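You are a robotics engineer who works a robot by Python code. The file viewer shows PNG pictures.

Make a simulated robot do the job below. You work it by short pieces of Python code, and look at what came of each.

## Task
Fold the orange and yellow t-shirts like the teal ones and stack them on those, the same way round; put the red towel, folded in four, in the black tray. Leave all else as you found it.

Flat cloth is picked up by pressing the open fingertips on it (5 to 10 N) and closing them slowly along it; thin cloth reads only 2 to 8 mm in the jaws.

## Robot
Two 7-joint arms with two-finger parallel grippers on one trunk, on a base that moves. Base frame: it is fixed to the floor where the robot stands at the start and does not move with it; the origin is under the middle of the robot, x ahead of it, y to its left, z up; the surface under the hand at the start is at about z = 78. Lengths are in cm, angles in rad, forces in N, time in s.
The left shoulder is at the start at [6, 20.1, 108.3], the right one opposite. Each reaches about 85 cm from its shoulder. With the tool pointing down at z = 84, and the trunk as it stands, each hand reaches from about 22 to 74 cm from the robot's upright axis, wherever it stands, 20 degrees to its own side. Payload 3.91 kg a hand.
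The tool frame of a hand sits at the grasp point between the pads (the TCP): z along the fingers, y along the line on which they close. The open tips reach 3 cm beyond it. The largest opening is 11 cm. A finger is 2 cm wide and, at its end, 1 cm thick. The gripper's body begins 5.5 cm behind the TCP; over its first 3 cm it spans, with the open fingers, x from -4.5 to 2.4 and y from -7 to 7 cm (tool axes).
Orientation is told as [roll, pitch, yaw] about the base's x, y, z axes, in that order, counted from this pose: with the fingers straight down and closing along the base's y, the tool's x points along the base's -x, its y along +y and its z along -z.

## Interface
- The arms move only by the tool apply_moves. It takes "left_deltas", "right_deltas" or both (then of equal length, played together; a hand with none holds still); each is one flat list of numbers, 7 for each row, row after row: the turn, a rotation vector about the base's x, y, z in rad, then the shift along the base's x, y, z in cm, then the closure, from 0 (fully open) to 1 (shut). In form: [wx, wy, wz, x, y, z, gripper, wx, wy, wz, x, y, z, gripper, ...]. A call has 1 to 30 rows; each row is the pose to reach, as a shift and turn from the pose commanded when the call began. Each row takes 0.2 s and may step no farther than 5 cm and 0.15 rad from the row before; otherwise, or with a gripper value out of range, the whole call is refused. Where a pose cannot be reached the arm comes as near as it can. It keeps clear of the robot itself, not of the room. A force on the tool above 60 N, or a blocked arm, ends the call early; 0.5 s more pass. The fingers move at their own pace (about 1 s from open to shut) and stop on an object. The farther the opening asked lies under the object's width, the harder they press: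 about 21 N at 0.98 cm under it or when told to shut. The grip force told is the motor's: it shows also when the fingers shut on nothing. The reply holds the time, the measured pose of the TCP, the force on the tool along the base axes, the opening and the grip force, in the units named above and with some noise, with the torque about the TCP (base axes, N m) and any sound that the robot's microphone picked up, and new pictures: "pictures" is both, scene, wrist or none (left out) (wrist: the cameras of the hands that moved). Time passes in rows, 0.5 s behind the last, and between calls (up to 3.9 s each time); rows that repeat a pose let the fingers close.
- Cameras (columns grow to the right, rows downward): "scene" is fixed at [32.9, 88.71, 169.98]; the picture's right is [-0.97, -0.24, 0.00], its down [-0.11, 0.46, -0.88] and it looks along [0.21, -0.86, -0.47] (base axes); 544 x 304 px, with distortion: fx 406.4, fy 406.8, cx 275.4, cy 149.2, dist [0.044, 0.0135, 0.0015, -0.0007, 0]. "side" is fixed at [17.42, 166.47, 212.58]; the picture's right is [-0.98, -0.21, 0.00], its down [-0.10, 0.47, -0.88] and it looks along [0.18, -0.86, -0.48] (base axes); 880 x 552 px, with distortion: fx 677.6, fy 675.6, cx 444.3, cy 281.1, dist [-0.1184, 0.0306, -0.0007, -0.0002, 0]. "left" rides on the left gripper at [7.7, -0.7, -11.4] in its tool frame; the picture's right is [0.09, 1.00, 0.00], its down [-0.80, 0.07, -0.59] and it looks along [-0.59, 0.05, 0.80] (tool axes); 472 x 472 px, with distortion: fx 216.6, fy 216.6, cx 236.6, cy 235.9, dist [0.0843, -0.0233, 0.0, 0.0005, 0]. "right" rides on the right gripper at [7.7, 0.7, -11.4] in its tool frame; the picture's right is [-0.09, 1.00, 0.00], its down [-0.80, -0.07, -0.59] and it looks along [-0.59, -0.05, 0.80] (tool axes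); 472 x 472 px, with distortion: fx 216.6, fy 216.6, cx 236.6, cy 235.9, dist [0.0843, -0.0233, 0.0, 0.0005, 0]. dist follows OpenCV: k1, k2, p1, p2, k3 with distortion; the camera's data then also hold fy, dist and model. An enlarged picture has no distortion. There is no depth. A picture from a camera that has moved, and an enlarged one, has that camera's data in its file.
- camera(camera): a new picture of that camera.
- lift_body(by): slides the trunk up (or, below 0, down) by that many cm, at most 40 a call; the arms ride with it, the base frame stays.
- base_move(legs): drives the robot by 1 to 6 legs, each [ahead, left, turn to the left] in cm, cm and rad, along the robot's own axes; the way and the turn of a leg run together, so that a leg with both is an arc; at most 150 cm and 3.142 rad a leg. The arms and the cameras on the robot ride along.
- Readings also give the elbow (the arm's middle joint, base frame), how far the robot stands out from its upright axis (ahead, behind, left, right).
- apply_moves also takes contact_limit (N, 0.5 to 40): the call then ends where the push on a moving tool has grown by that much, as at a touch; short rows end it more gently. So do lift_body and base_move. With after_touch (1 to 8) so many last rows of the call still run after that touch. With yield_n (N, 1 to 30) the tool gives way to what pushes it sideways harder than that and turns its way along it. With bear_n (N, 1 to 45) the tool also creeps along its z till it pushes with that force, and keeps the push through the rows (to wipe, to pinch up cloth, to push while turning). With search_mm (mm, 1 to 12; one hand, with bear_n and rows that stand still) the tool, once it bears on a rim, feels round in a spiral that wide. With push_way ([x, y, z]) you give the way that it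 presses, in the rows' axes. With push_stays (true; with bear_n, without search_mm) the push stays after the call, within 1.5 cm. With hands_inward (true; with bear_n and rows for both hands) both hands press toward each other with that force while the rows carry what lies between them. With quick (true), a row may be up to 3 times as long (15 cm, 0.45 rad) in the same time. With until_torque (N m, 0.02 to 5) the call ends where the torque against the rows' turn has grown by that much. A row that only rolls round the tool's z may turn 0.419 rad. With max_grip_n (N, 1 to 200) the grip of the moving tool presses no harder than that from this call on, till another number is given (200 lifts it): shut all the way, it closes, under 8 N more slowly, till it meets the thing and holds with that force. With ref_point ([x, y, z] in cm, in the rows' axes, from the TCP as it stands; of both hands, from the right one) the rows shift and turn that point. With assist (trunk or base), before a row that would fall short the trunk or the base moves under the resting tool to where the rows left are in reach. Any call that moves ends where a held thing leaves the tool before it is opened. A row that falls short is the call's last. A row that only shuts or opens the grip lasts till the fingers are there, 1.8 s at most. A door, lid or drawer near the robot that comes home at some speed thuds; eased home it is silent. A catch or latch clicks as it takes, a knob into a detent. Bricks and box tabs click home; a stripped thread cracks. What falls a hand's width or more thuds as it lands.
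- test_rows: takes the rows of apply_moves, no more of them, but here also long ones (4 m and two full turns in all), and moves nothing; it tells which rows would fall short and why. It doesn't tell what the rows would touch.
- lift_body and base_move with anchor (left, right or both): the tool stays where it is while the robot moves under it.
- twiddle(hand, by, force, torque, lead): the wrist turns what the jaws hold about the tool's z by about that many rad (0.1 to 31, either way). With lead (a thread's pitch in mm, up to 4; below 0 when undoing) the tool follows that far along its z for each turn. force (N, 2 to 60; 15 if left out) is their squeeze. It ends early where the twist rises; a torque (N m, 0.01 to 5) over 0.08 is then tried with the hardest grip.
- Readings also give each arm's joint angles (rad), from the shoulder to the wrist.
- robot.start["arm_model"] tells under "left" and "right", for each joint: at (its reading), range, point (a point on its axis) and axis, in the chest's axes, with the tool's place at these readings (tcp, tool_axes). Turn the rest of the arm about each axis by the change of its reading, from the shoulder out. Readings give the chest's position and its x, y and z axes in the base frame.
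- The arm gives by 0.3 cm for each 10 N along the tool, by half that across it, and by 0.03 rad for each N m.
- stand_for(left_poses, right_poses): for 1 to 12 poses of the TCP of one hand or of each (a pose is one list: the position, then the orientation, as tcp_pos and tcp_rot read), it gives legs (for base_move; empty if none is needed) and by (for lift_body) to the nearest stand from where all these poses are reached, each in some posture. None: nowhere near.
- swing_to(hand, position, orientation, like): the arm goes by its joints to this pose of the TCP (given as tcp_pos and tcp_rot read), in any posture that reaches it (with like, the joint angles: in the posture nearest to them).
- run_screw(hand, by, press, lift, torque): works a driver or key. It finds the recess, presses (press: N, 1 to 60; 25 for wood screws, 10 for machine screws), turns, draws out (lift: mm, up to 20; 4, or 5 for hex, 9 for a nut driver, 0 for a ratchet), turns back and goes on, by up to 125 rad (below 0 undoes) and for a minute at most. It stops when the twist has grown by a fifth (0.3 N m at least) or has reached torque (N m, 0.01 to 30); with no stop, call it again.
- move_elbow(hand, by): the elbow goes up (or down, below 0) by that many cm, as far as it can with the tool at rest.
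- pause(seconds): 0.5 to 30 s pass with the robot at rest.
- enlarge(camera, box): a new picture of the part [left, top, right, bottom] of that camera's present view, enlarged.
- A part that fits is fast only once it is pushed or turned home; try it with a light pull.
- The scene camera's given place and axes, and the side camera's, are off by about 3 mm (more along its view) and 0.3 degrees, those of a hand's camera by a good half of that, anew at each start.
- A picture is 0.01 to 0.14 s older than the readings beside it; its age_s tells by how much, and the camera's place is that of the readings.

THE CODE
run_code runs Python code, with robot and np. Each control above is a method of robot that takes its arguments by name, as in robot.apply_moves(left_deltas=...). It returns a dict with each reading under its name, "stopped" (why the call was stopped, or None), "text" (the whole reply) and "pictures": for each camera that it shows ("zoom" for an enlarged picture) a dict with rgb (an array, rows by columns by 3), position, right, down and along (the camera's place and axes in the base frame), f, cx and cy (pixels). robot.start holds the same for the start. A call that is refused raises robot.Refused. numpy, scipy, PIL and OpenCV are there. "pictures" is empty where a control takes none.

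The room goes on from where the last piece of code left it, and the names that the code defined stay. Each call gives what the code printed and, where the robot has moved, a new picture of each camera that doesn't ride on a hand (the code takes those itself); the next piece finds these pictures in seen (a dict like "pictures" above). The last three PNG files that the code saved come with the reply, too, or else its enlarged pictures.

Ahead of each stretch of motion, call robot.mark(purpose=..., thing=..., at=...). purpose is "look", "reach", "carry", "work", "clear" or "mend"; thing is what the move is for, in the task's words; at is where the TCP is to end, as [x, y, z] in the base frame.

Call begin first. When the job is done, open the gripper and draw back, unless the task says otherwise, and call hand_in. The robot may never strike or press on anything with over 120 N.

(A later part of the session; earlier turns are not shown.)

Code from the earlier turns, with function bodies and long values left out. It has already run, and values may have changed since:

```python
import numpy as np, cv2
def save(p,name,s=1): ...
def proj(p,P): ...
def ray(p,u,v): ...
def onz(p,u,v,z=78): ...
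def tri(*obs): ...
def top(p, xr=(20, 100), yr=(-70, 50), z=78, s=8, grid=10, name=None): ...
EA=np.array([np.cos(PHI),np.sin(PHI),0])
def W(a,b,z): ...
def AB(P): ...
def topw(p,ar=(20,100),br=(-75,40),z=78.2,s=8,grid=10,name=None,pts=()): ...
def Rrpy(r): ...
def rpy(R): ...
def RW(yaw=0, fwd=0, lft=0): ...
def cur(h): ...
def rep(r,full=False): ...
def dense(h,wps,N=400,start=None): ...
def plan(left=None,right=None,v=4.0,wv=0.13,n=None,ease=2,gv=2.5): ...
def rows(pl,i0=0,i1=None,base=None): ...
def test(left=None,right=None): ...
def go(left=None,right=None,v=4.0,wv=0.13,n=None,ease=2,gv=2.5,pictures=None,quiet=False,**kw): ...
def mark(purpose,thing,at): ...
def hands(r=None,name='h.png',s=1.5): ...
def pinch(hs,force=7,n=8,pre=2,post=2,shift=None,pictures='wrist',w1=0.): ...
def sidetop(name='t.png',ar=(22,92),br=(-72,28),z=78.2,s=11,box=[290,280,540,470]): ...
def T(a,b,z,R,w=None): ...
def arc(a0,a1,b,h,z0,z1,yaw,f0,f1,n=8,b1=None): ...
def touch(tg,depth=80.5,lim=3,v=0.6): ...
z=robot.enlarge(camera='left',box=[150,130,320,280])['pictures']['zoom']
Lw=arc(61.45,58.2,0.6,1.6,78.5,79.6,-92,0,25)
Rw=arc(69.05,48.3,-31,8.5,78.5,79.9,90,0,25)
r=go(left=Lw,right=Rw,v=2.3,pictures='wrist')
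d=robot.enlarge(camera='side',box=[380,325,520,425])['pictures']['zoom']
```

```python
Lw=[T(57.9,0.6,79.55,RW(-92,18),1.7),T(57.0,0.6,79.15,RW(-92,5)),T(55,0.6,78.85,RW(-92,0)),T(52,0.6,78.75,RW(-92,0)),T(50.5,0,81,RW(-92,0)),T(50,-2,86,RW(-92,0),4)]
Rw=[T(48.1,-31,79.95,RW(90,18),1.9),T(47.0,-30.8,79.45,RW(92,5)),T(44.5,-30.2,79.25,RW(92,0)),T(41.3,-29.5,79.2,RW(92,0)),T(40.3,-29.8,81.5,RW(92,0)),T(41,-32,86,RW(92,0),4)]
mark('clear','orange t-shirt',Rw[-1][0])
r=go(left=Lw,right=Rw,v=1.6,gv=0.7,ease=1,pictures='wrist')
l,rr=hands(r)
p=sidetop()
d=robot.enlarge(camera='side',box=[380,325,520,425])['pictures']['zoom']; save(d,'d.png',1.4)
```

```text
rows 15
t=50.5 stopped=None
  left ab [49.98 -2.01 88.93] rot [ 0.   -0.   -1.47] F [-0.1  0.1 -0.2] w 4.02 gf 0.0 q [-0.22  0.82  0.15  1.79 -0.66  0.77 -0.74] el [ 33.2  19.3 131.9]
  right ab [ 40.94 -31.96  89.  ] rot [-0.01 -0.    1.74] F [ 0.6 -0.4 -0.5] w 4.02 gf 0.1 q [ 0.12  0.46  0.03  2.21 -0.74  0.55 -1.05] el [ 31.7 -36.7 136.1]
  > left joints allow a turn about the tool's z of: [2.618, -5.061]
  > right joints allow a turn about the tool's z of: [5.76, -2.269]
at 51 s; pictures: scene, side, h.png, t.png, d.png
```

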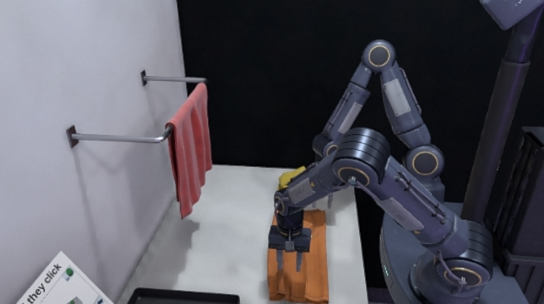

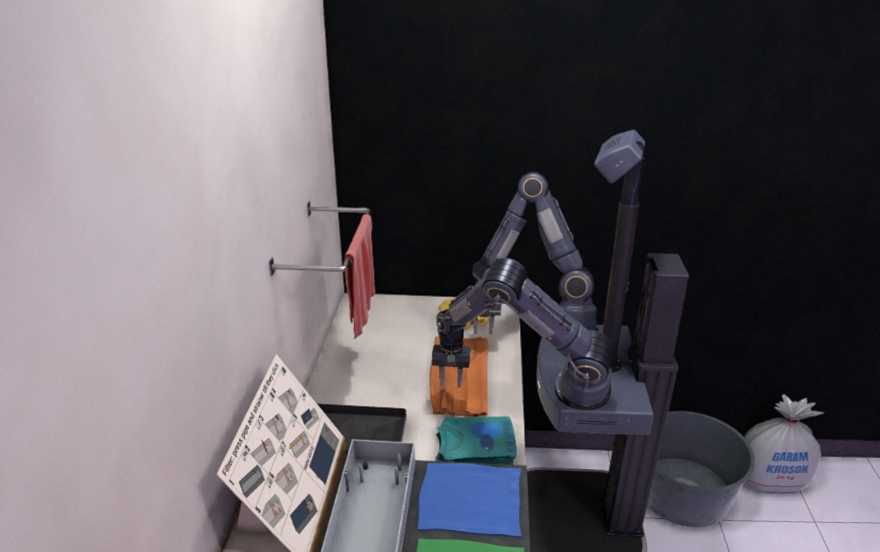

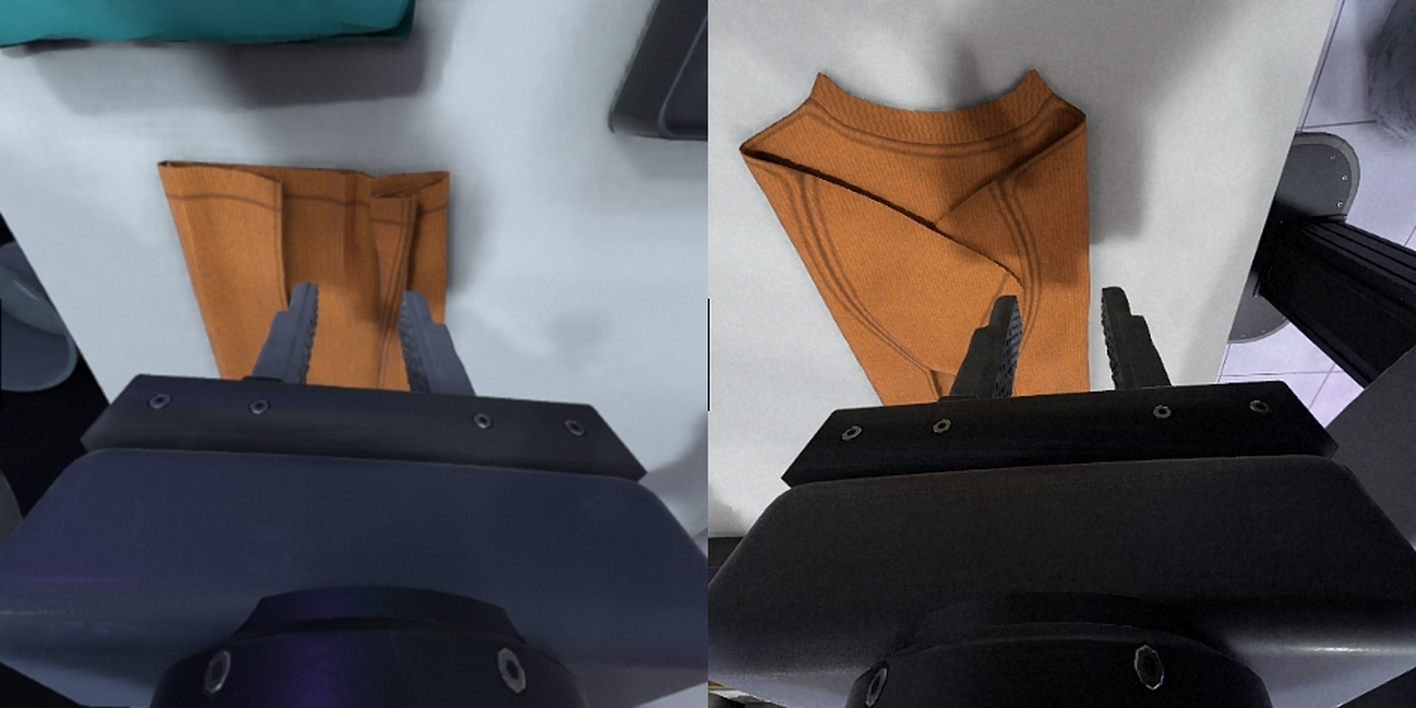

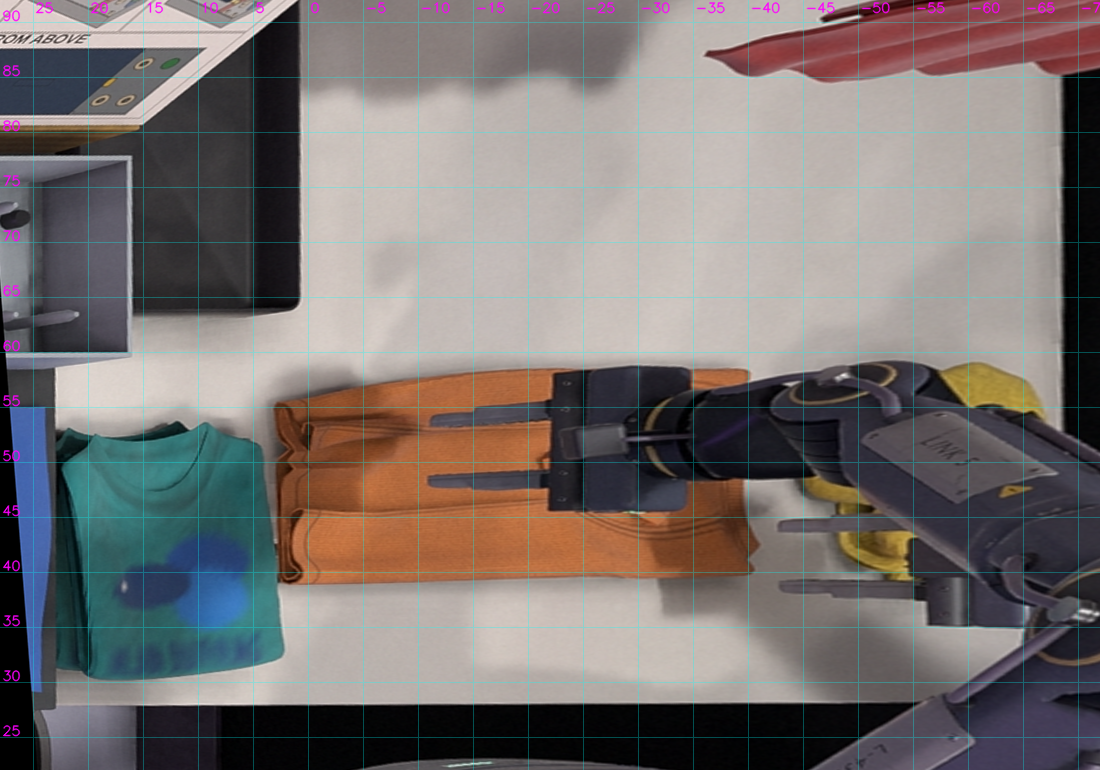

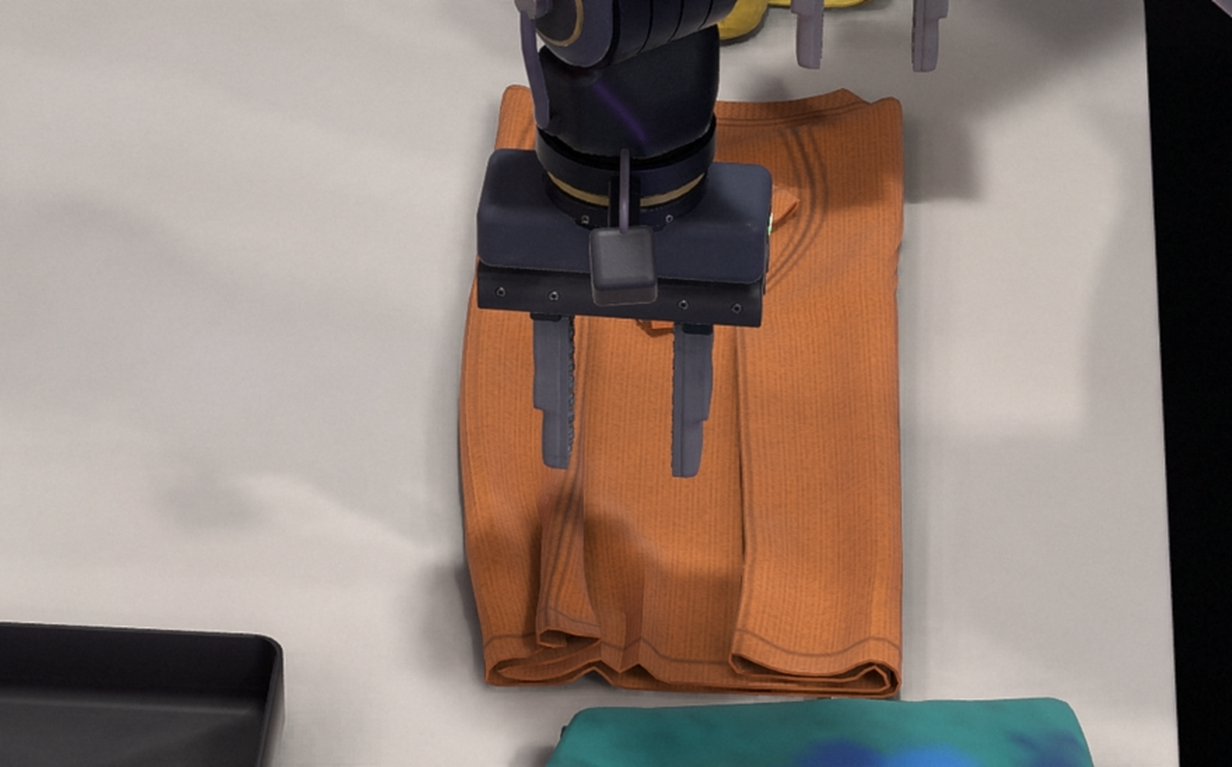

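```python
save(np.hstack([topw(l,ar=(36,62),br=(-10,8),z=78.6,s=28,grid=2),topw(rr,ar=(36,62),br=(-46,-24),z=78.6,s=28,grid=2)]),'t.png')
Lw=[T(44,-20,86,RW(-45)),T(41.3,-36.5,82,RW(0)),T(41.3,-36.5,78.5,RW(0)),T(41.3,-30,85,RW(0)),T(41.3,-10,85,RW(0,0,-10)),T(41.3,-2,80,RW(0,0,-25))]
Rw=[T(50,-34,86,RW(135)),T(56.5,-36.5,82,RW(180)),T(56.5,-36.5,78.5,RW(180)),T(56.5,-30,85,RW(180)),T(56.5,-10,85,RW(180,0,-10)),T(56.5,-2,80,RW(180,0,-25))]
test(left=Lw,right=Rw)
```

```text
every row is in reach
at 51 s; pictures: scene, side, t.png
```

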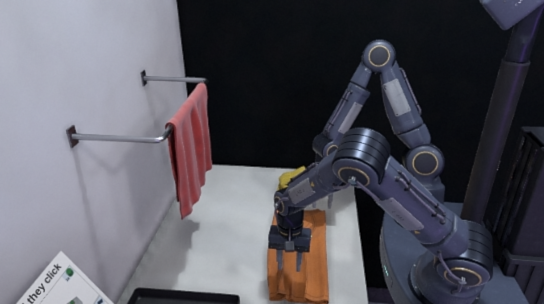

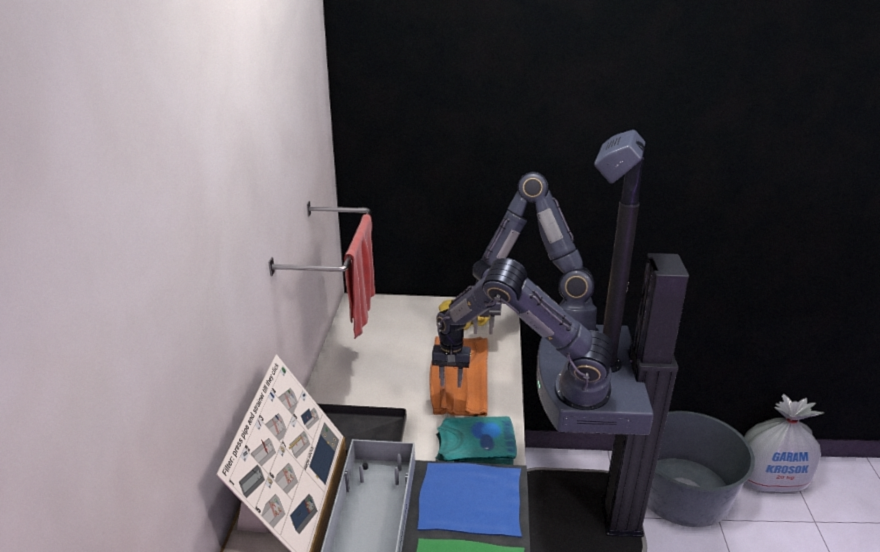

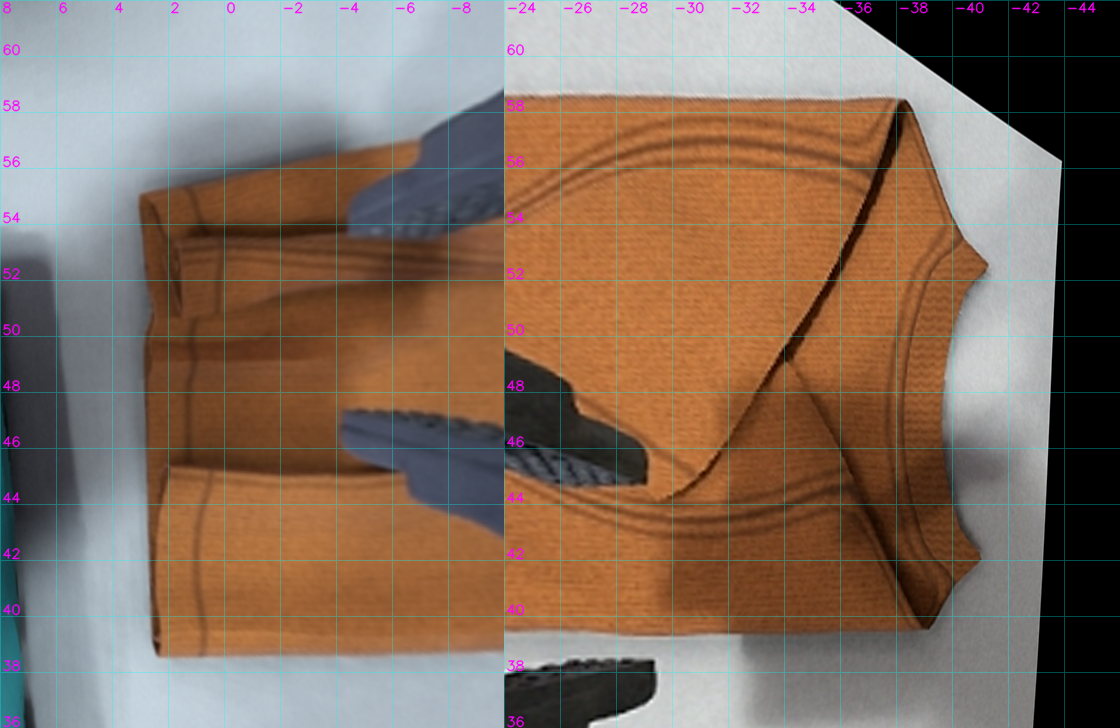

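```python
mark('mend','orange t-shirt',W(51.9,1.0,81.3))
r=go(left=[T(50.6,0.6,82,RW(-92,2),6.3),T(50.65,0.9,79.8,RW(-92,2),6.3)],v=2.5,ease=1,quiet=True)
r=go(left=[T(50.65,0.9,77.6,RW(-92,2))],v=0.6,ease=0,contact_limit=2.5,quiet=True)
r=pinch(['left'],force=4,n=6,pre=1,post=2,shift=dict(left=1.3*EA),w1=8.9,pictures=None)
Lw=[T(51.5,-0.5,83,RW(-85),8),T(45,-18,88,RW(-45),5),T(41.4,-34,84,RW(-3),4.8),T(41.3,-35.3,81.5,RW(0),4.8)]
Rw=[T(43,-32,86.5,RW(100)),T(53,-34,86.5,RW(145),4.8),T(56.6,-34.4,84,RW(177)),T(56.6,-34.4,81.5,RW(180))]
mark('reach','orange t-shirt',Lw[-1][0])
r=go(left=Lw,right=Rw,v=4,pictures='wrist')
l,rr=hands(r)
d=robot.enlarge(camera='side',box=[380,325,520,425])['pictures']['zoom']; save(d,'d.png',1.4)
save(np.hstack([topw(l,ar=(34,50),br=(-44,-26),z=78.6,s=30,grid=2),topw(rr,ar=(48,64),br=(-44,-26),z=78.6,s=30,grid=2)]),'t.png')
```

```text
rows 4
t=53.2 stopped=stopped in row 4 (left hand): the force on the tool changed by as much as was asked; the commanded pose now lies on the row's line, as far along as the tool got
  left ab [50.58  0.93 81.44] rot [ 0.03  0.   -1.47] F [0.1 0.  2. ] w 6.34 gf 0.1 q [-0.18  0.96  0.03  1.81 -0.78  0.55 -0.7 ] el [ 36.5  18.8 128.2]
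  right ab [ 40.93 -31.95  88.97] rot [-0.01 -0.    1.74] F [ 0.1 -0.5 -0.1] w 4.02 gf 0.1 q [ 0.12  0.46  0.03  2.21 -0.74  0.55 -1.05] el [ 31.7 -36.6 136. ]
  > left joints allow a turn about the tool's z of: [2.618, -5.236]
  > stopped in row 4 (left hand): the force on the tool changed by as much as was asked; the commanded pose now lies on the row's line, as far along as the tool got
t=55.8 stopped=None
  left ab [51.86  0.92 81.4 ] rot [ 0.03  0.01 -1.47] F [ 0.4 -0.3  3. ] w 8.93 gf 0.1 q [-0.17  0.97  0.05  1.76 -0.77  0.58 -0.73] el [ 36.8  19.1 127.7]
  right ab [ 40.93 -31.95  88.97] rot [-0.01 -0.    1.74] F [ 0.2 -0.1 -0.3] w 4.02 gf 0.0 q [ 0.12  0.46  0.03  2.21 -0.74  0.55 -1.05] el [ 31.7 -36.6 136.1]
  > left joints allow a turn about the tool's z of: [2.618, -5.236]
rows 16
t=60.2 stopped=None
  left ab [ 41.3  -35.28  84.48] rot [0.01 0.   0.13] F [ 0.  -0.1  0.1] w 4.96 gf 0.0 q [-1.03  1.4  -0.11  1.09 -0.1   0.95  1.06] el [ 30.3  -9.1 123.3]
  right ab [ 56.6  -34.44  84.47] rot [-0.01  0.   -3.01] F [ 0.6 -0.7  0. ] w 4.62 gf 0.2 q [ 0.4   0.87  0.38  1.6  -0.88  0.87 -2.65] el [ 41.1 -40.4 125.2]
  > left joints allow a turn about the tool's z of: [4.538, -2.269]
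  > right joints allow a turn about the tool's z of: [4.887, -0.524]
at 60 s; pictures: scene, side, h.png, d.png, t.png
```

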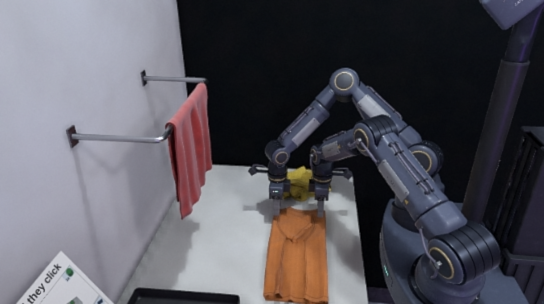

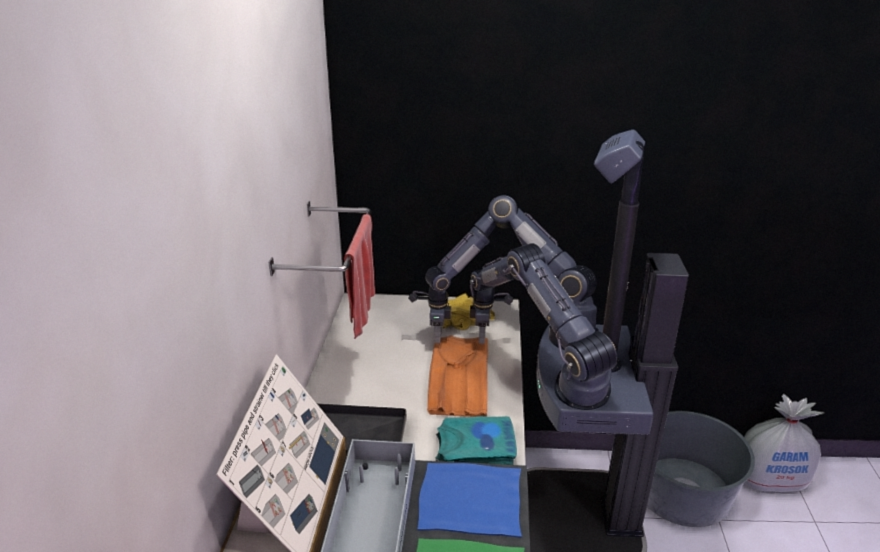

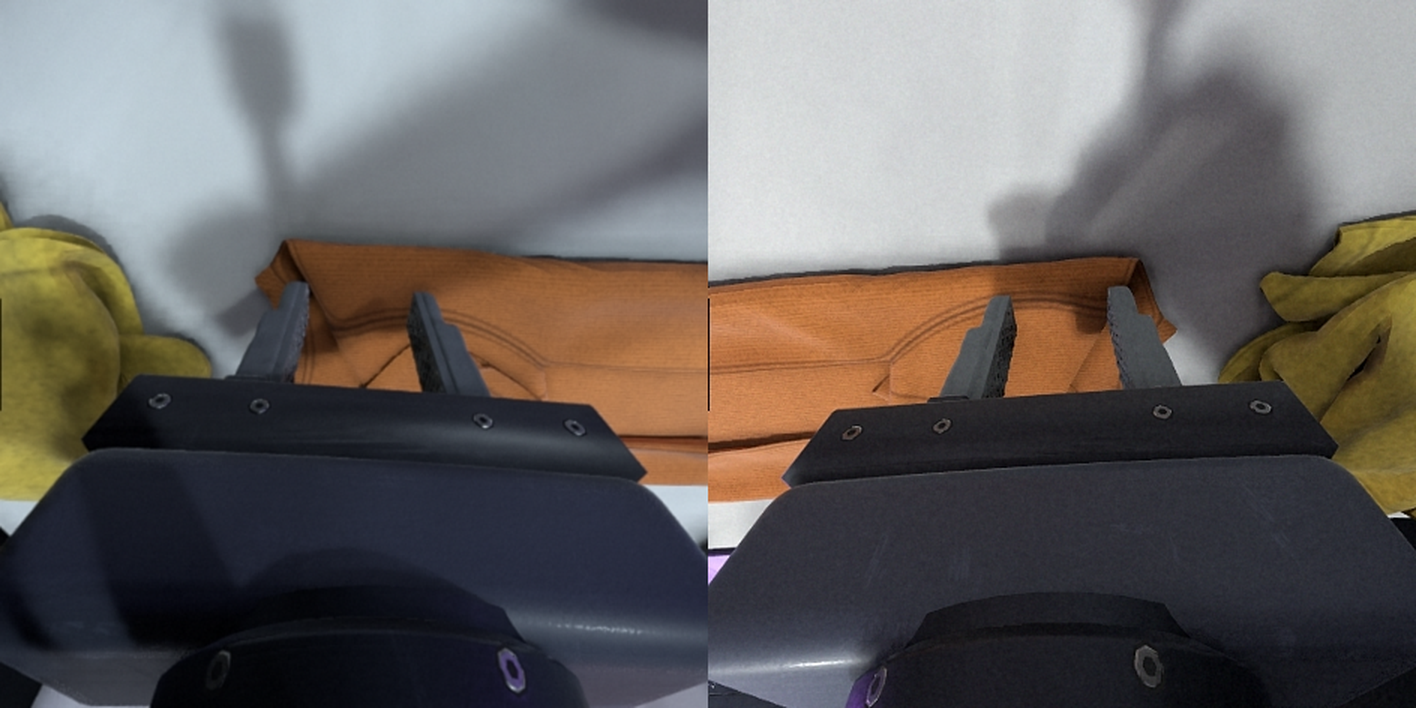

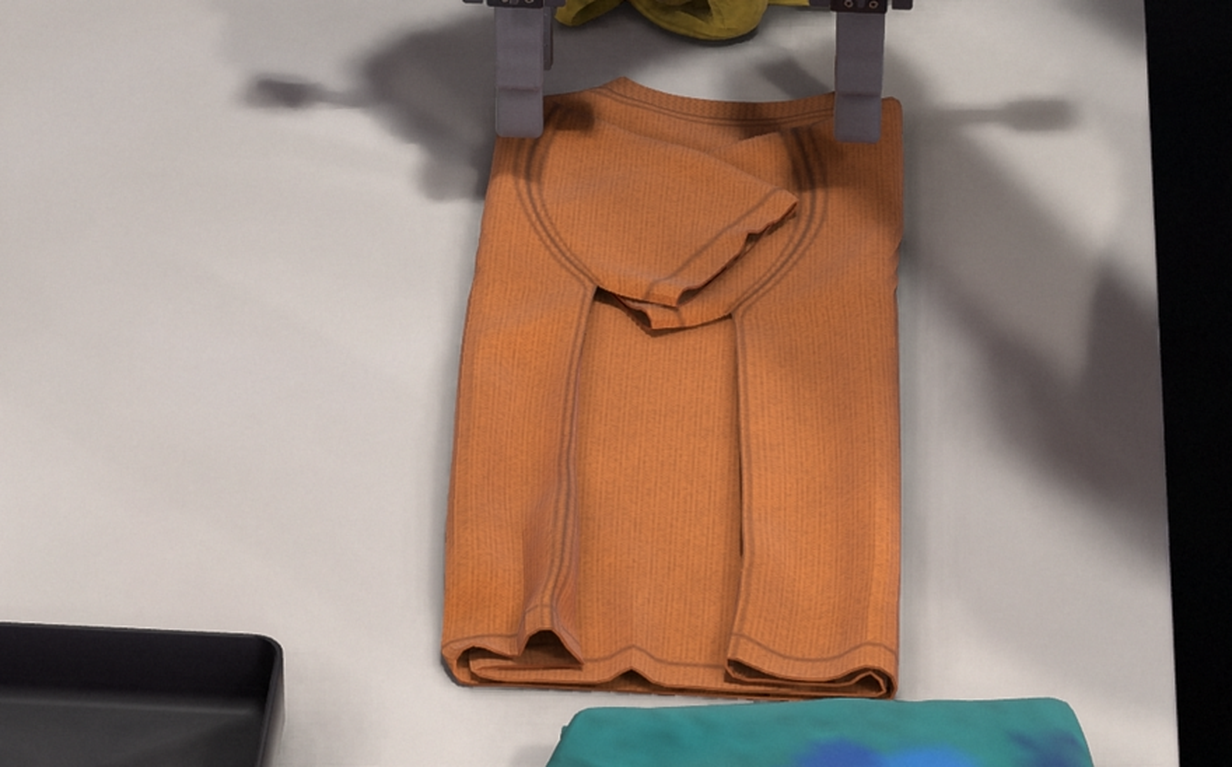

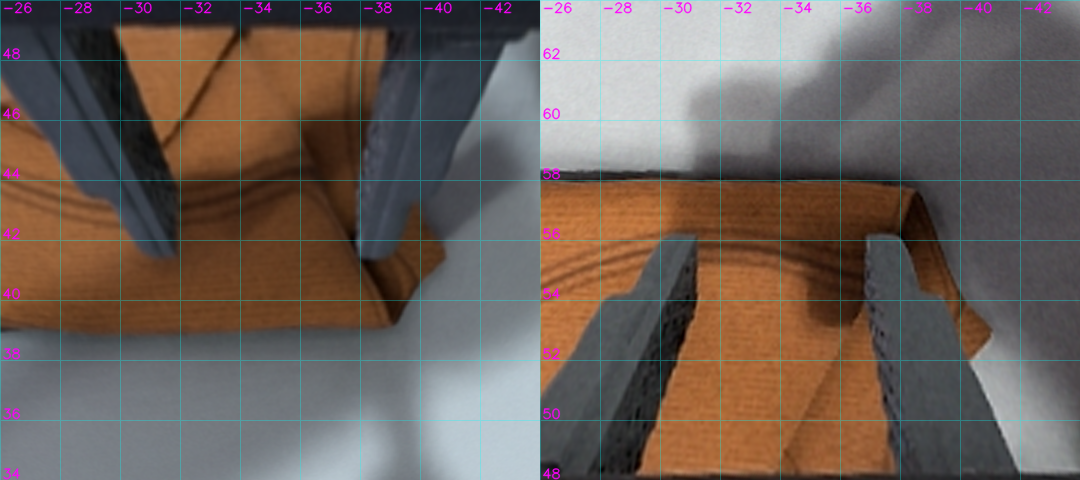

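```python
r=go(left=[(W(41.1,-35.2,82.4),None,None)],right=[(W(56.5,-34.6,82.4),None,None)],v=1.2,ease=0,quiet=True)
r=touch(dict(left=(41.1,-35.2),right=(56.5,-34.6)))
r=pinch(['left','right'],force=8,n=10,pre=2,post=3)
l,rr=hands(r)
d=robot.enlarge(camera='side',box=[380,325,520,425])['pictures']['zoom']; save(d,'d.png',1.4)
p=sidetop()
```

```text
rows 4
t=62.9 stopped=stopped in row 4 (right hand): the force on the tool changed by as much as was asked; the commanded pose now lies on the row's line, as far along as the tool got
  left ab [ 41.11 -35.28  81.57] rot [0.01 0.   0.13] F [0.4 0.2 1.3] w 4.86 gf 0.1 q [-1.02  1.46 -0.11  1.07 -0.1   0.91  1.07] el [ 30.7   -9.81 121.5 ]
  right ab [ 56.58 -34.57  81.55] rot [-0.01  0.   -3.01] F [-0.1 -0.4  1.9] w 4.88 gf 0.2 q [ 0.41  0.93  0.35  1.59 -0.92  0.81 -2.63] el [ 42.2 -40.2 123.5]
  > left joints allow a turn about the tool's z of: [4.538, -2.269]
  > right joints allow a turn about the tool's z of: [4.712, -0.524]
  > stopped in row 4 (right hand): the force on the tool changed by as much as was asked; the commanded pose now lies on the row's line, as far along as the tool got
t=73.9 stopped=None
  left ab [ 41.11 -35.25  81.47] rot [ 0.   -0.    0.14] F [ 0.3 -0.3  8.2] w 0.74 gf 18.4 q [-1.02  1.46 -0.11  1.08 -0.1   0.89  1.07] el [ 30.7  -9.8 121.6]
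  right ab [ 56.56 -34.55  81.46] rot [-0.    0.   -3.01] F [-0.2 -0.3  7.8] w 0.83 gf 8.0 q [ 0.41  0.93  0.35  1.59 -0.92  0.81 -2.63] el [ 42.3 -40.2 123.5]
  > left joints allow a turn about the tool's z of: [4.538, -2.269]
  > right joints allow a turn about the tool's z of: [4.712, -0.524]
at 74 s; pictures: scene, side, h.png, d.png, t.png
```

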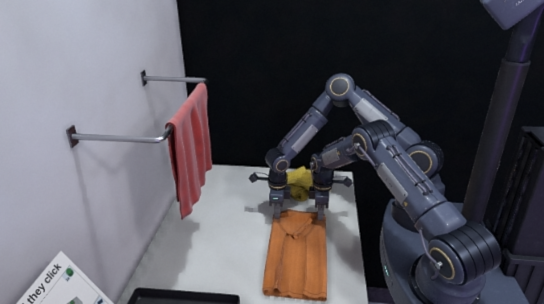

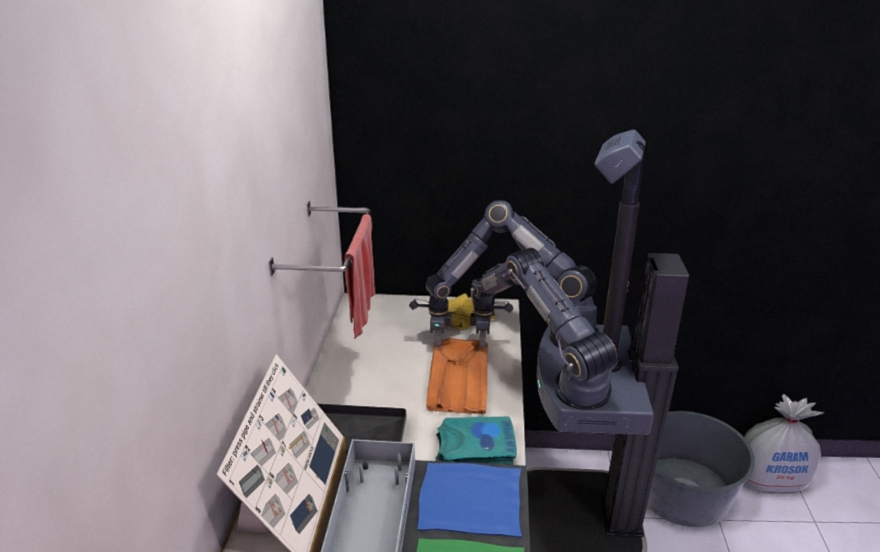

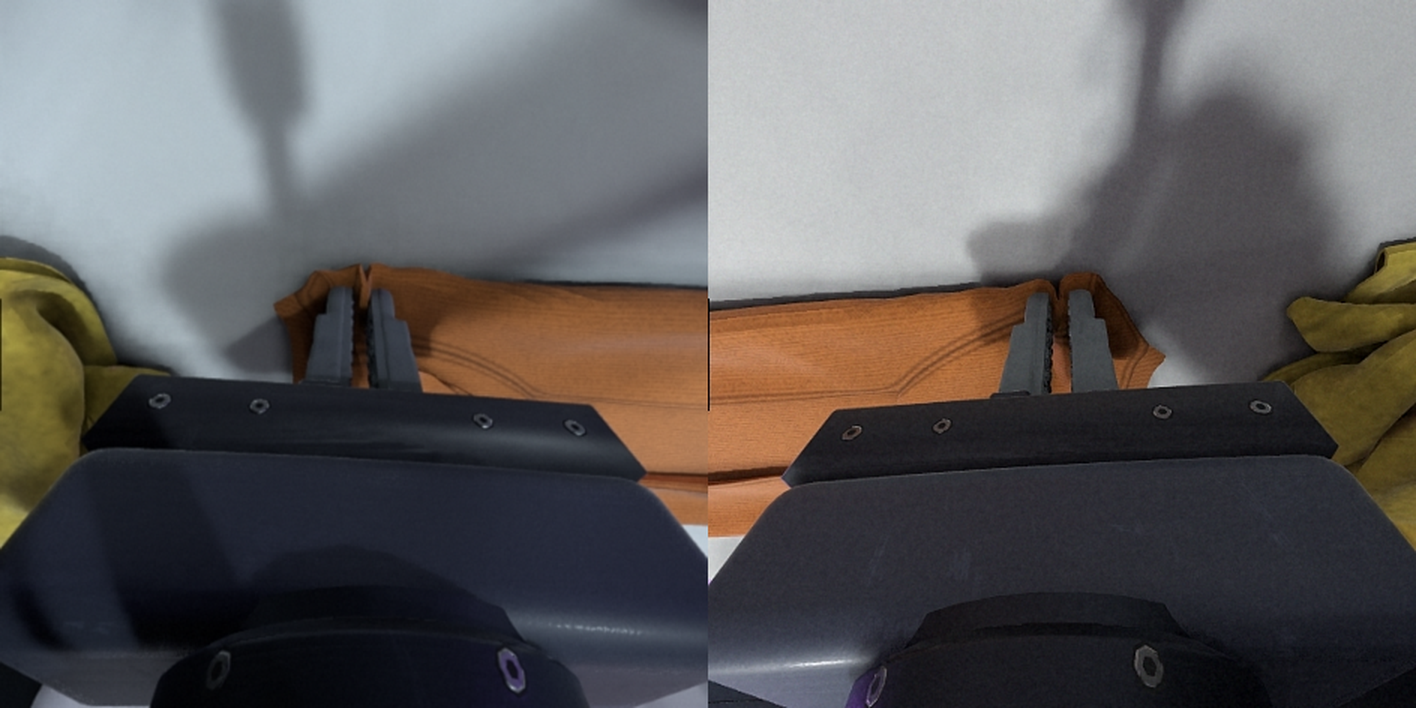

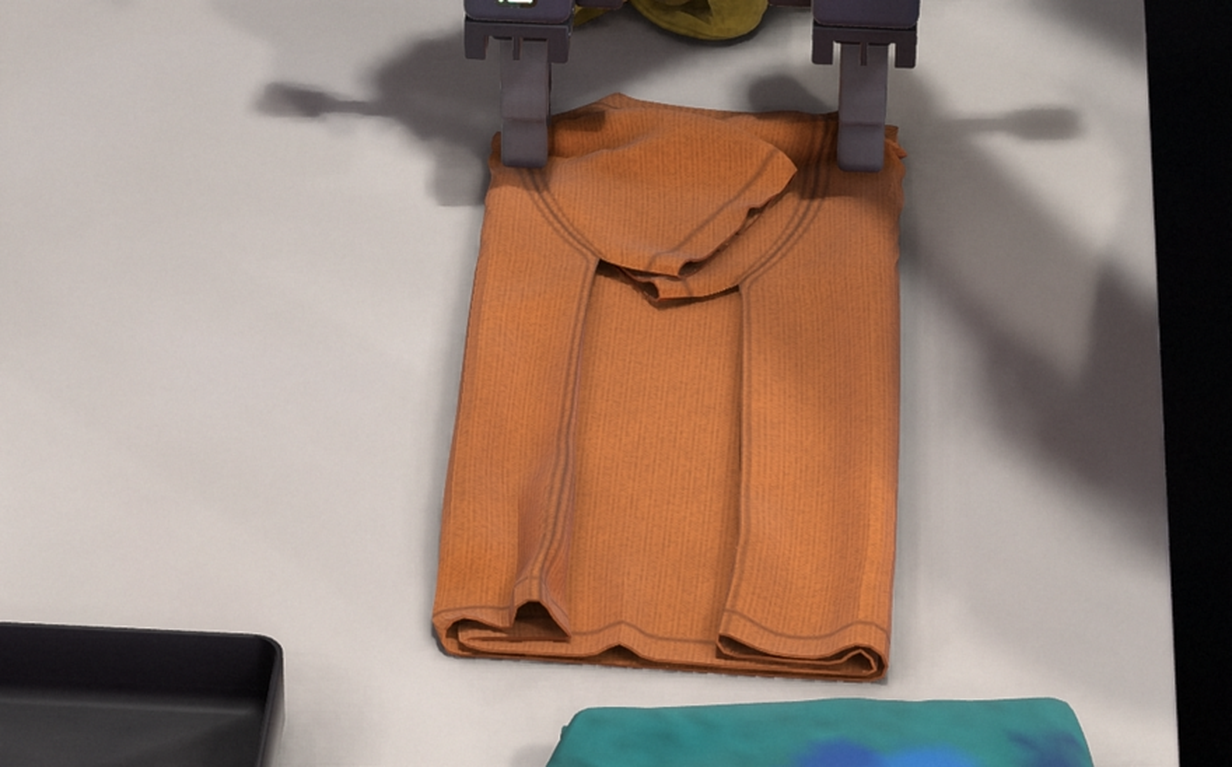

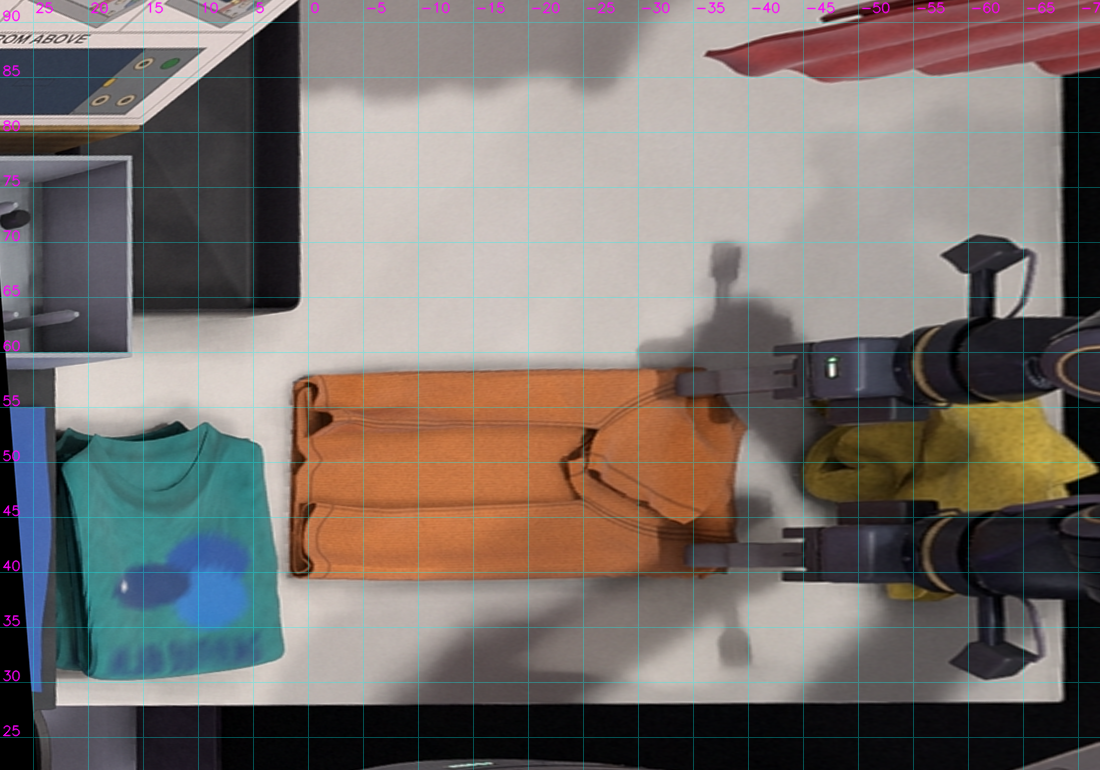

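```python
def arcb(a,b0,b1,h,z0,z1,yaw,l0,l1,n=8,a1=None,pw=1.0):
    out=[]
    for i in range(1,n+1):
        th=np.pi*i/n; s=(1-np.cos(th))/2; base=z0+(z1-z0)*s
        out.append(T(a if a1 is None else a+(a1-a)*s,b0+(b1-b0)*s,base+h*abs(np.sin(th))**pw,RW(yaw,0,l0+(l1-l0)*i/n)))
    return out
Lw=arcb(41.1,-35.25,-5.6,10,78.7,80.6,0,0,-25,a1=41.0); Rw=arcb(56.55,-34.55,-5.4,10,78.7,80.6,180,0,-25,a1=56.5)
test(left=Lw,right=Rw)
mark('work','orange t-shirt',Lw[-1][0])
r=go(left=Lw,right=Rw,v=2.5,pictures='wrist')
l,rr=hands(r)
d=robot.enlarge(camera='side',box=[380,325,520,425])['pictures']['zoom']; save(d,'d.png',1.4)
p=robot.enlarge(camera='scene',box=[220,200,380,304])['pictures']['zoom']; save(p,'s.png',1.8)
```

```text
every row is in reach
rows 19
t=78.9 stopped=None
  left ab [40.97 -4.16 83.06] rot [-0.43  0.    0.13] F [0.5 0.2 1.9] w 0.62 gf 16.5 q [-0.04  0.86  0.14  2.15 -0.16  0.13  0.28] el [ 34.2  23.3 129.4]
  right ab [56.44 -4.14 82.98] rot [ 0.44  0.   -3.01] F [0.4 0.1 0.5] w 0.75 gf 5.6 q [-0.44  1.4   0.26  1.07 -0.93  1.37 -2.06] el [ 43.6 -11.4 118.6]
  > left joints allow a turn about the tool's z of: [4.363, -4.014]
  > right joints allow a turn about the tool's z of: [5.585, -1.047]
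at 79 s; pictures: scene, side, h.png, d.png, s.png
```

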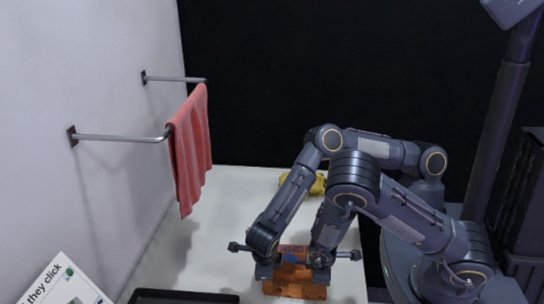

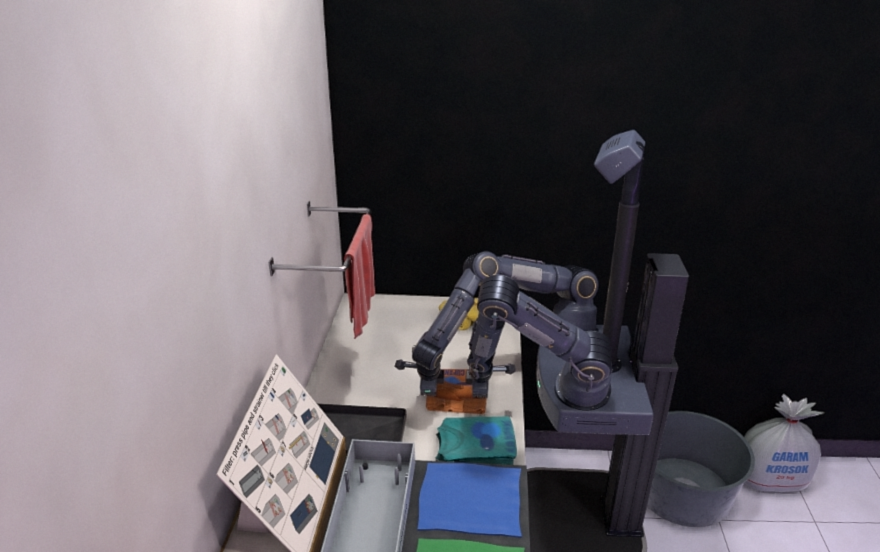

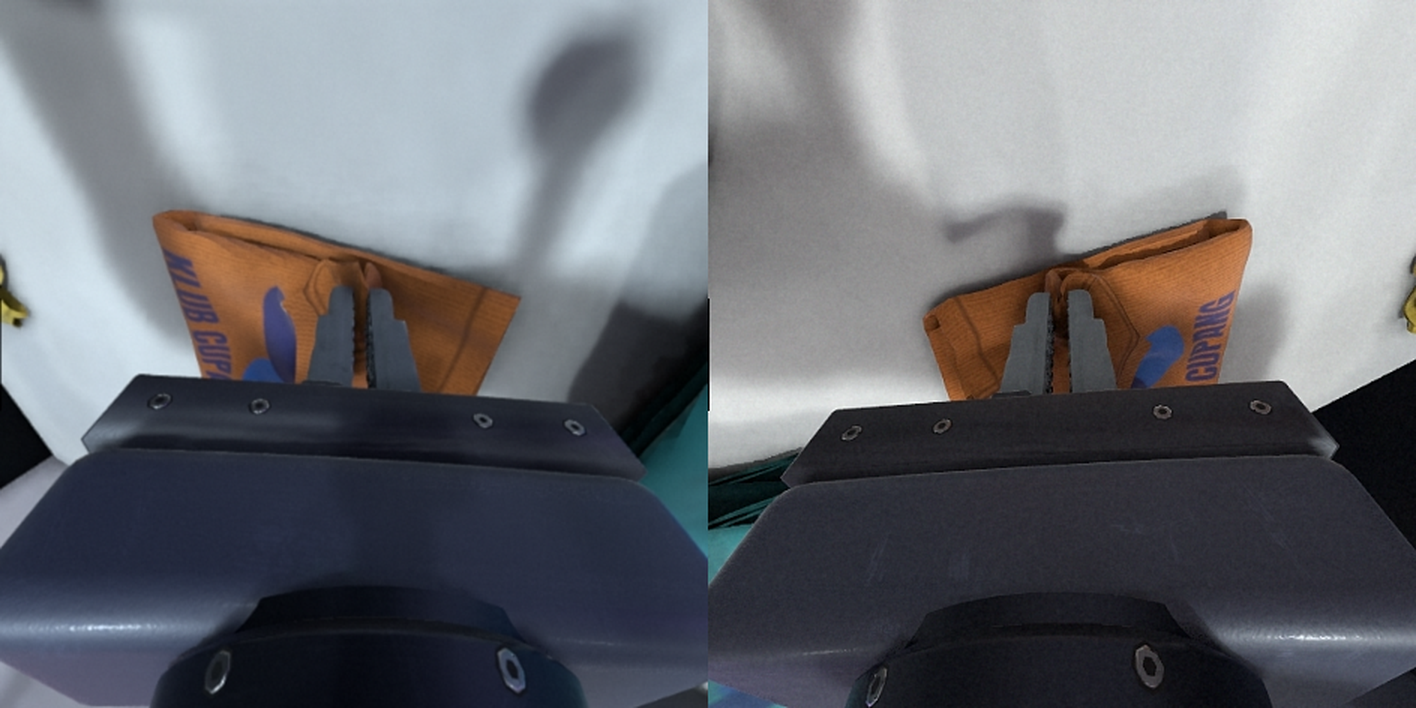

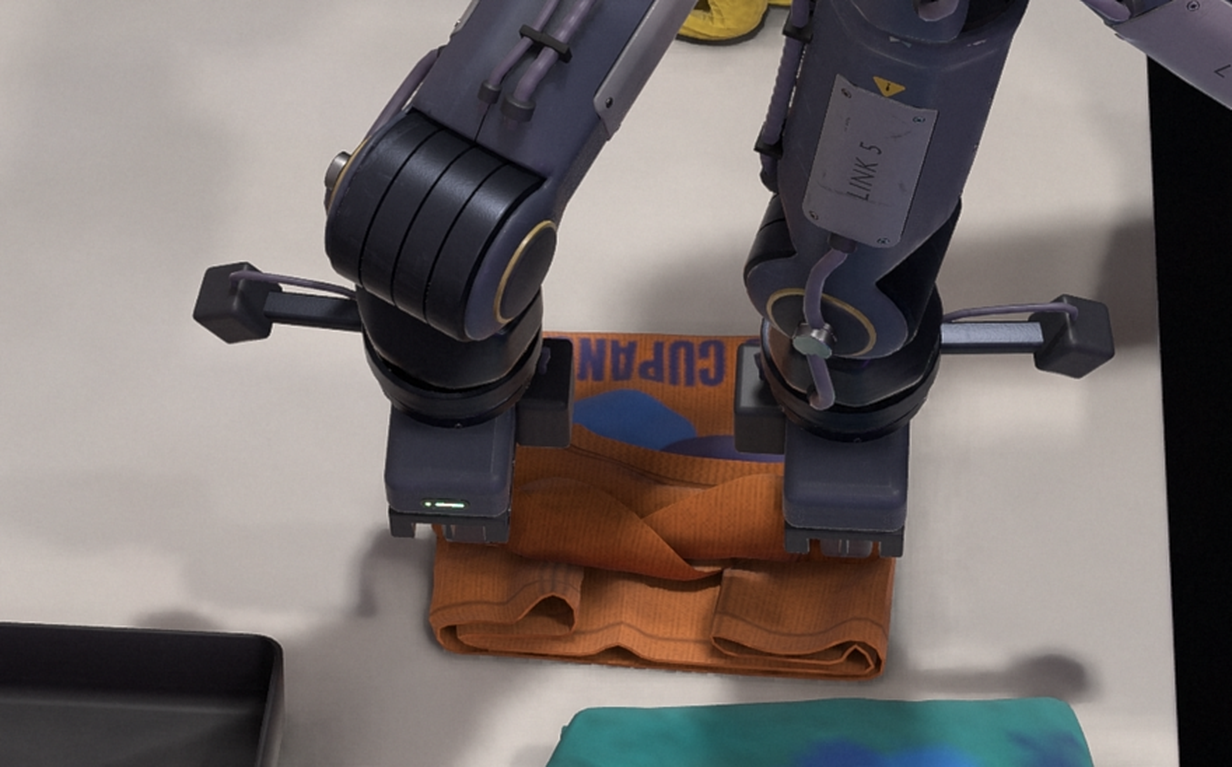

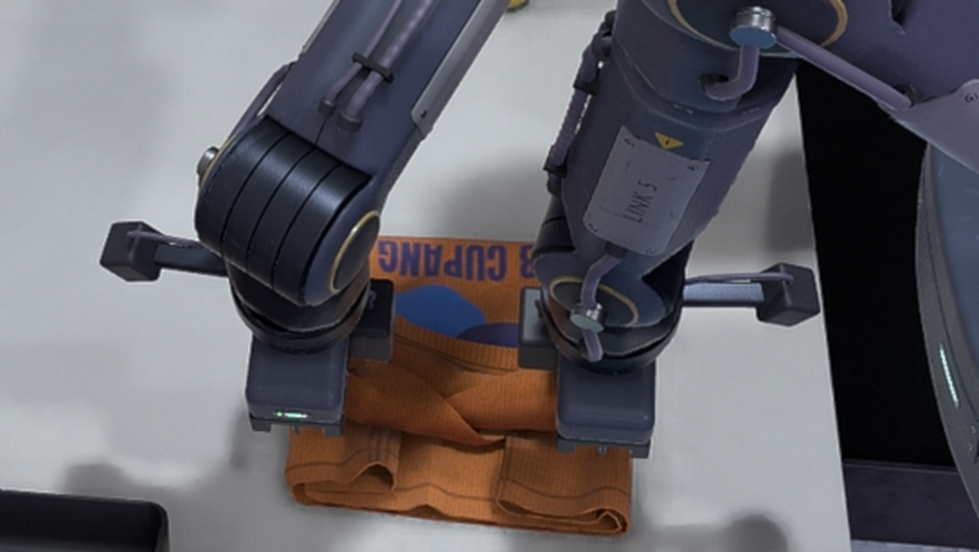

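```python
def sw(a,yaw): return [T(a,-5.2,80.7,RW(yaw,0,-17),2.4),T(a,-4.0,80.4,RW(yaw,0,-5)),T(a,-2.2,80.1,RW(yaw,0,0)),T(a,-0.3,80.0,RW(yaw,0,0))]
mark('work','orange t-shirt',W(41,3,83))
r=go(left=sw(41,0),right=sw(56.5,180),v=1.3,gv=0.7,ease=1,pictures='wrist')
l,rr=hands(r)
d=robot.enlarge(camera='side',box=[400,345,520,425])['pictures']['zoom']; save(d,'d.png',1.4)
```

```text
rows 9
t=81.9 stopped=None
  left ab [41.04 -0.45 82.93] rot [0.   0.   0.13] F [ 0.1 -0.2  0.8] w 2.37 gf 0.1 q [-0.63  0.9  -0.36  2.11 -0.16  0.3   0.54] el [ 32.1   8.6 133.4]
  right ab [56.55 -0.38 82.97] rot [-0.01  0.   -3.01] F [ 0.6 -0.1 -0.2] w 2.34 gf 0.1 q [-0.26  1.3   0.43  1.23 -0.9   1.02 -2.09] el [ 45.8 -17.7 119.7]
  > left joints allow a turn about the tool's z of: [4.538, -3.665]
  > right joints allow a turn about the tool's z of: [5.061, -1.047]
at 82 s; pictures: scene, side, h.png, d.png
```

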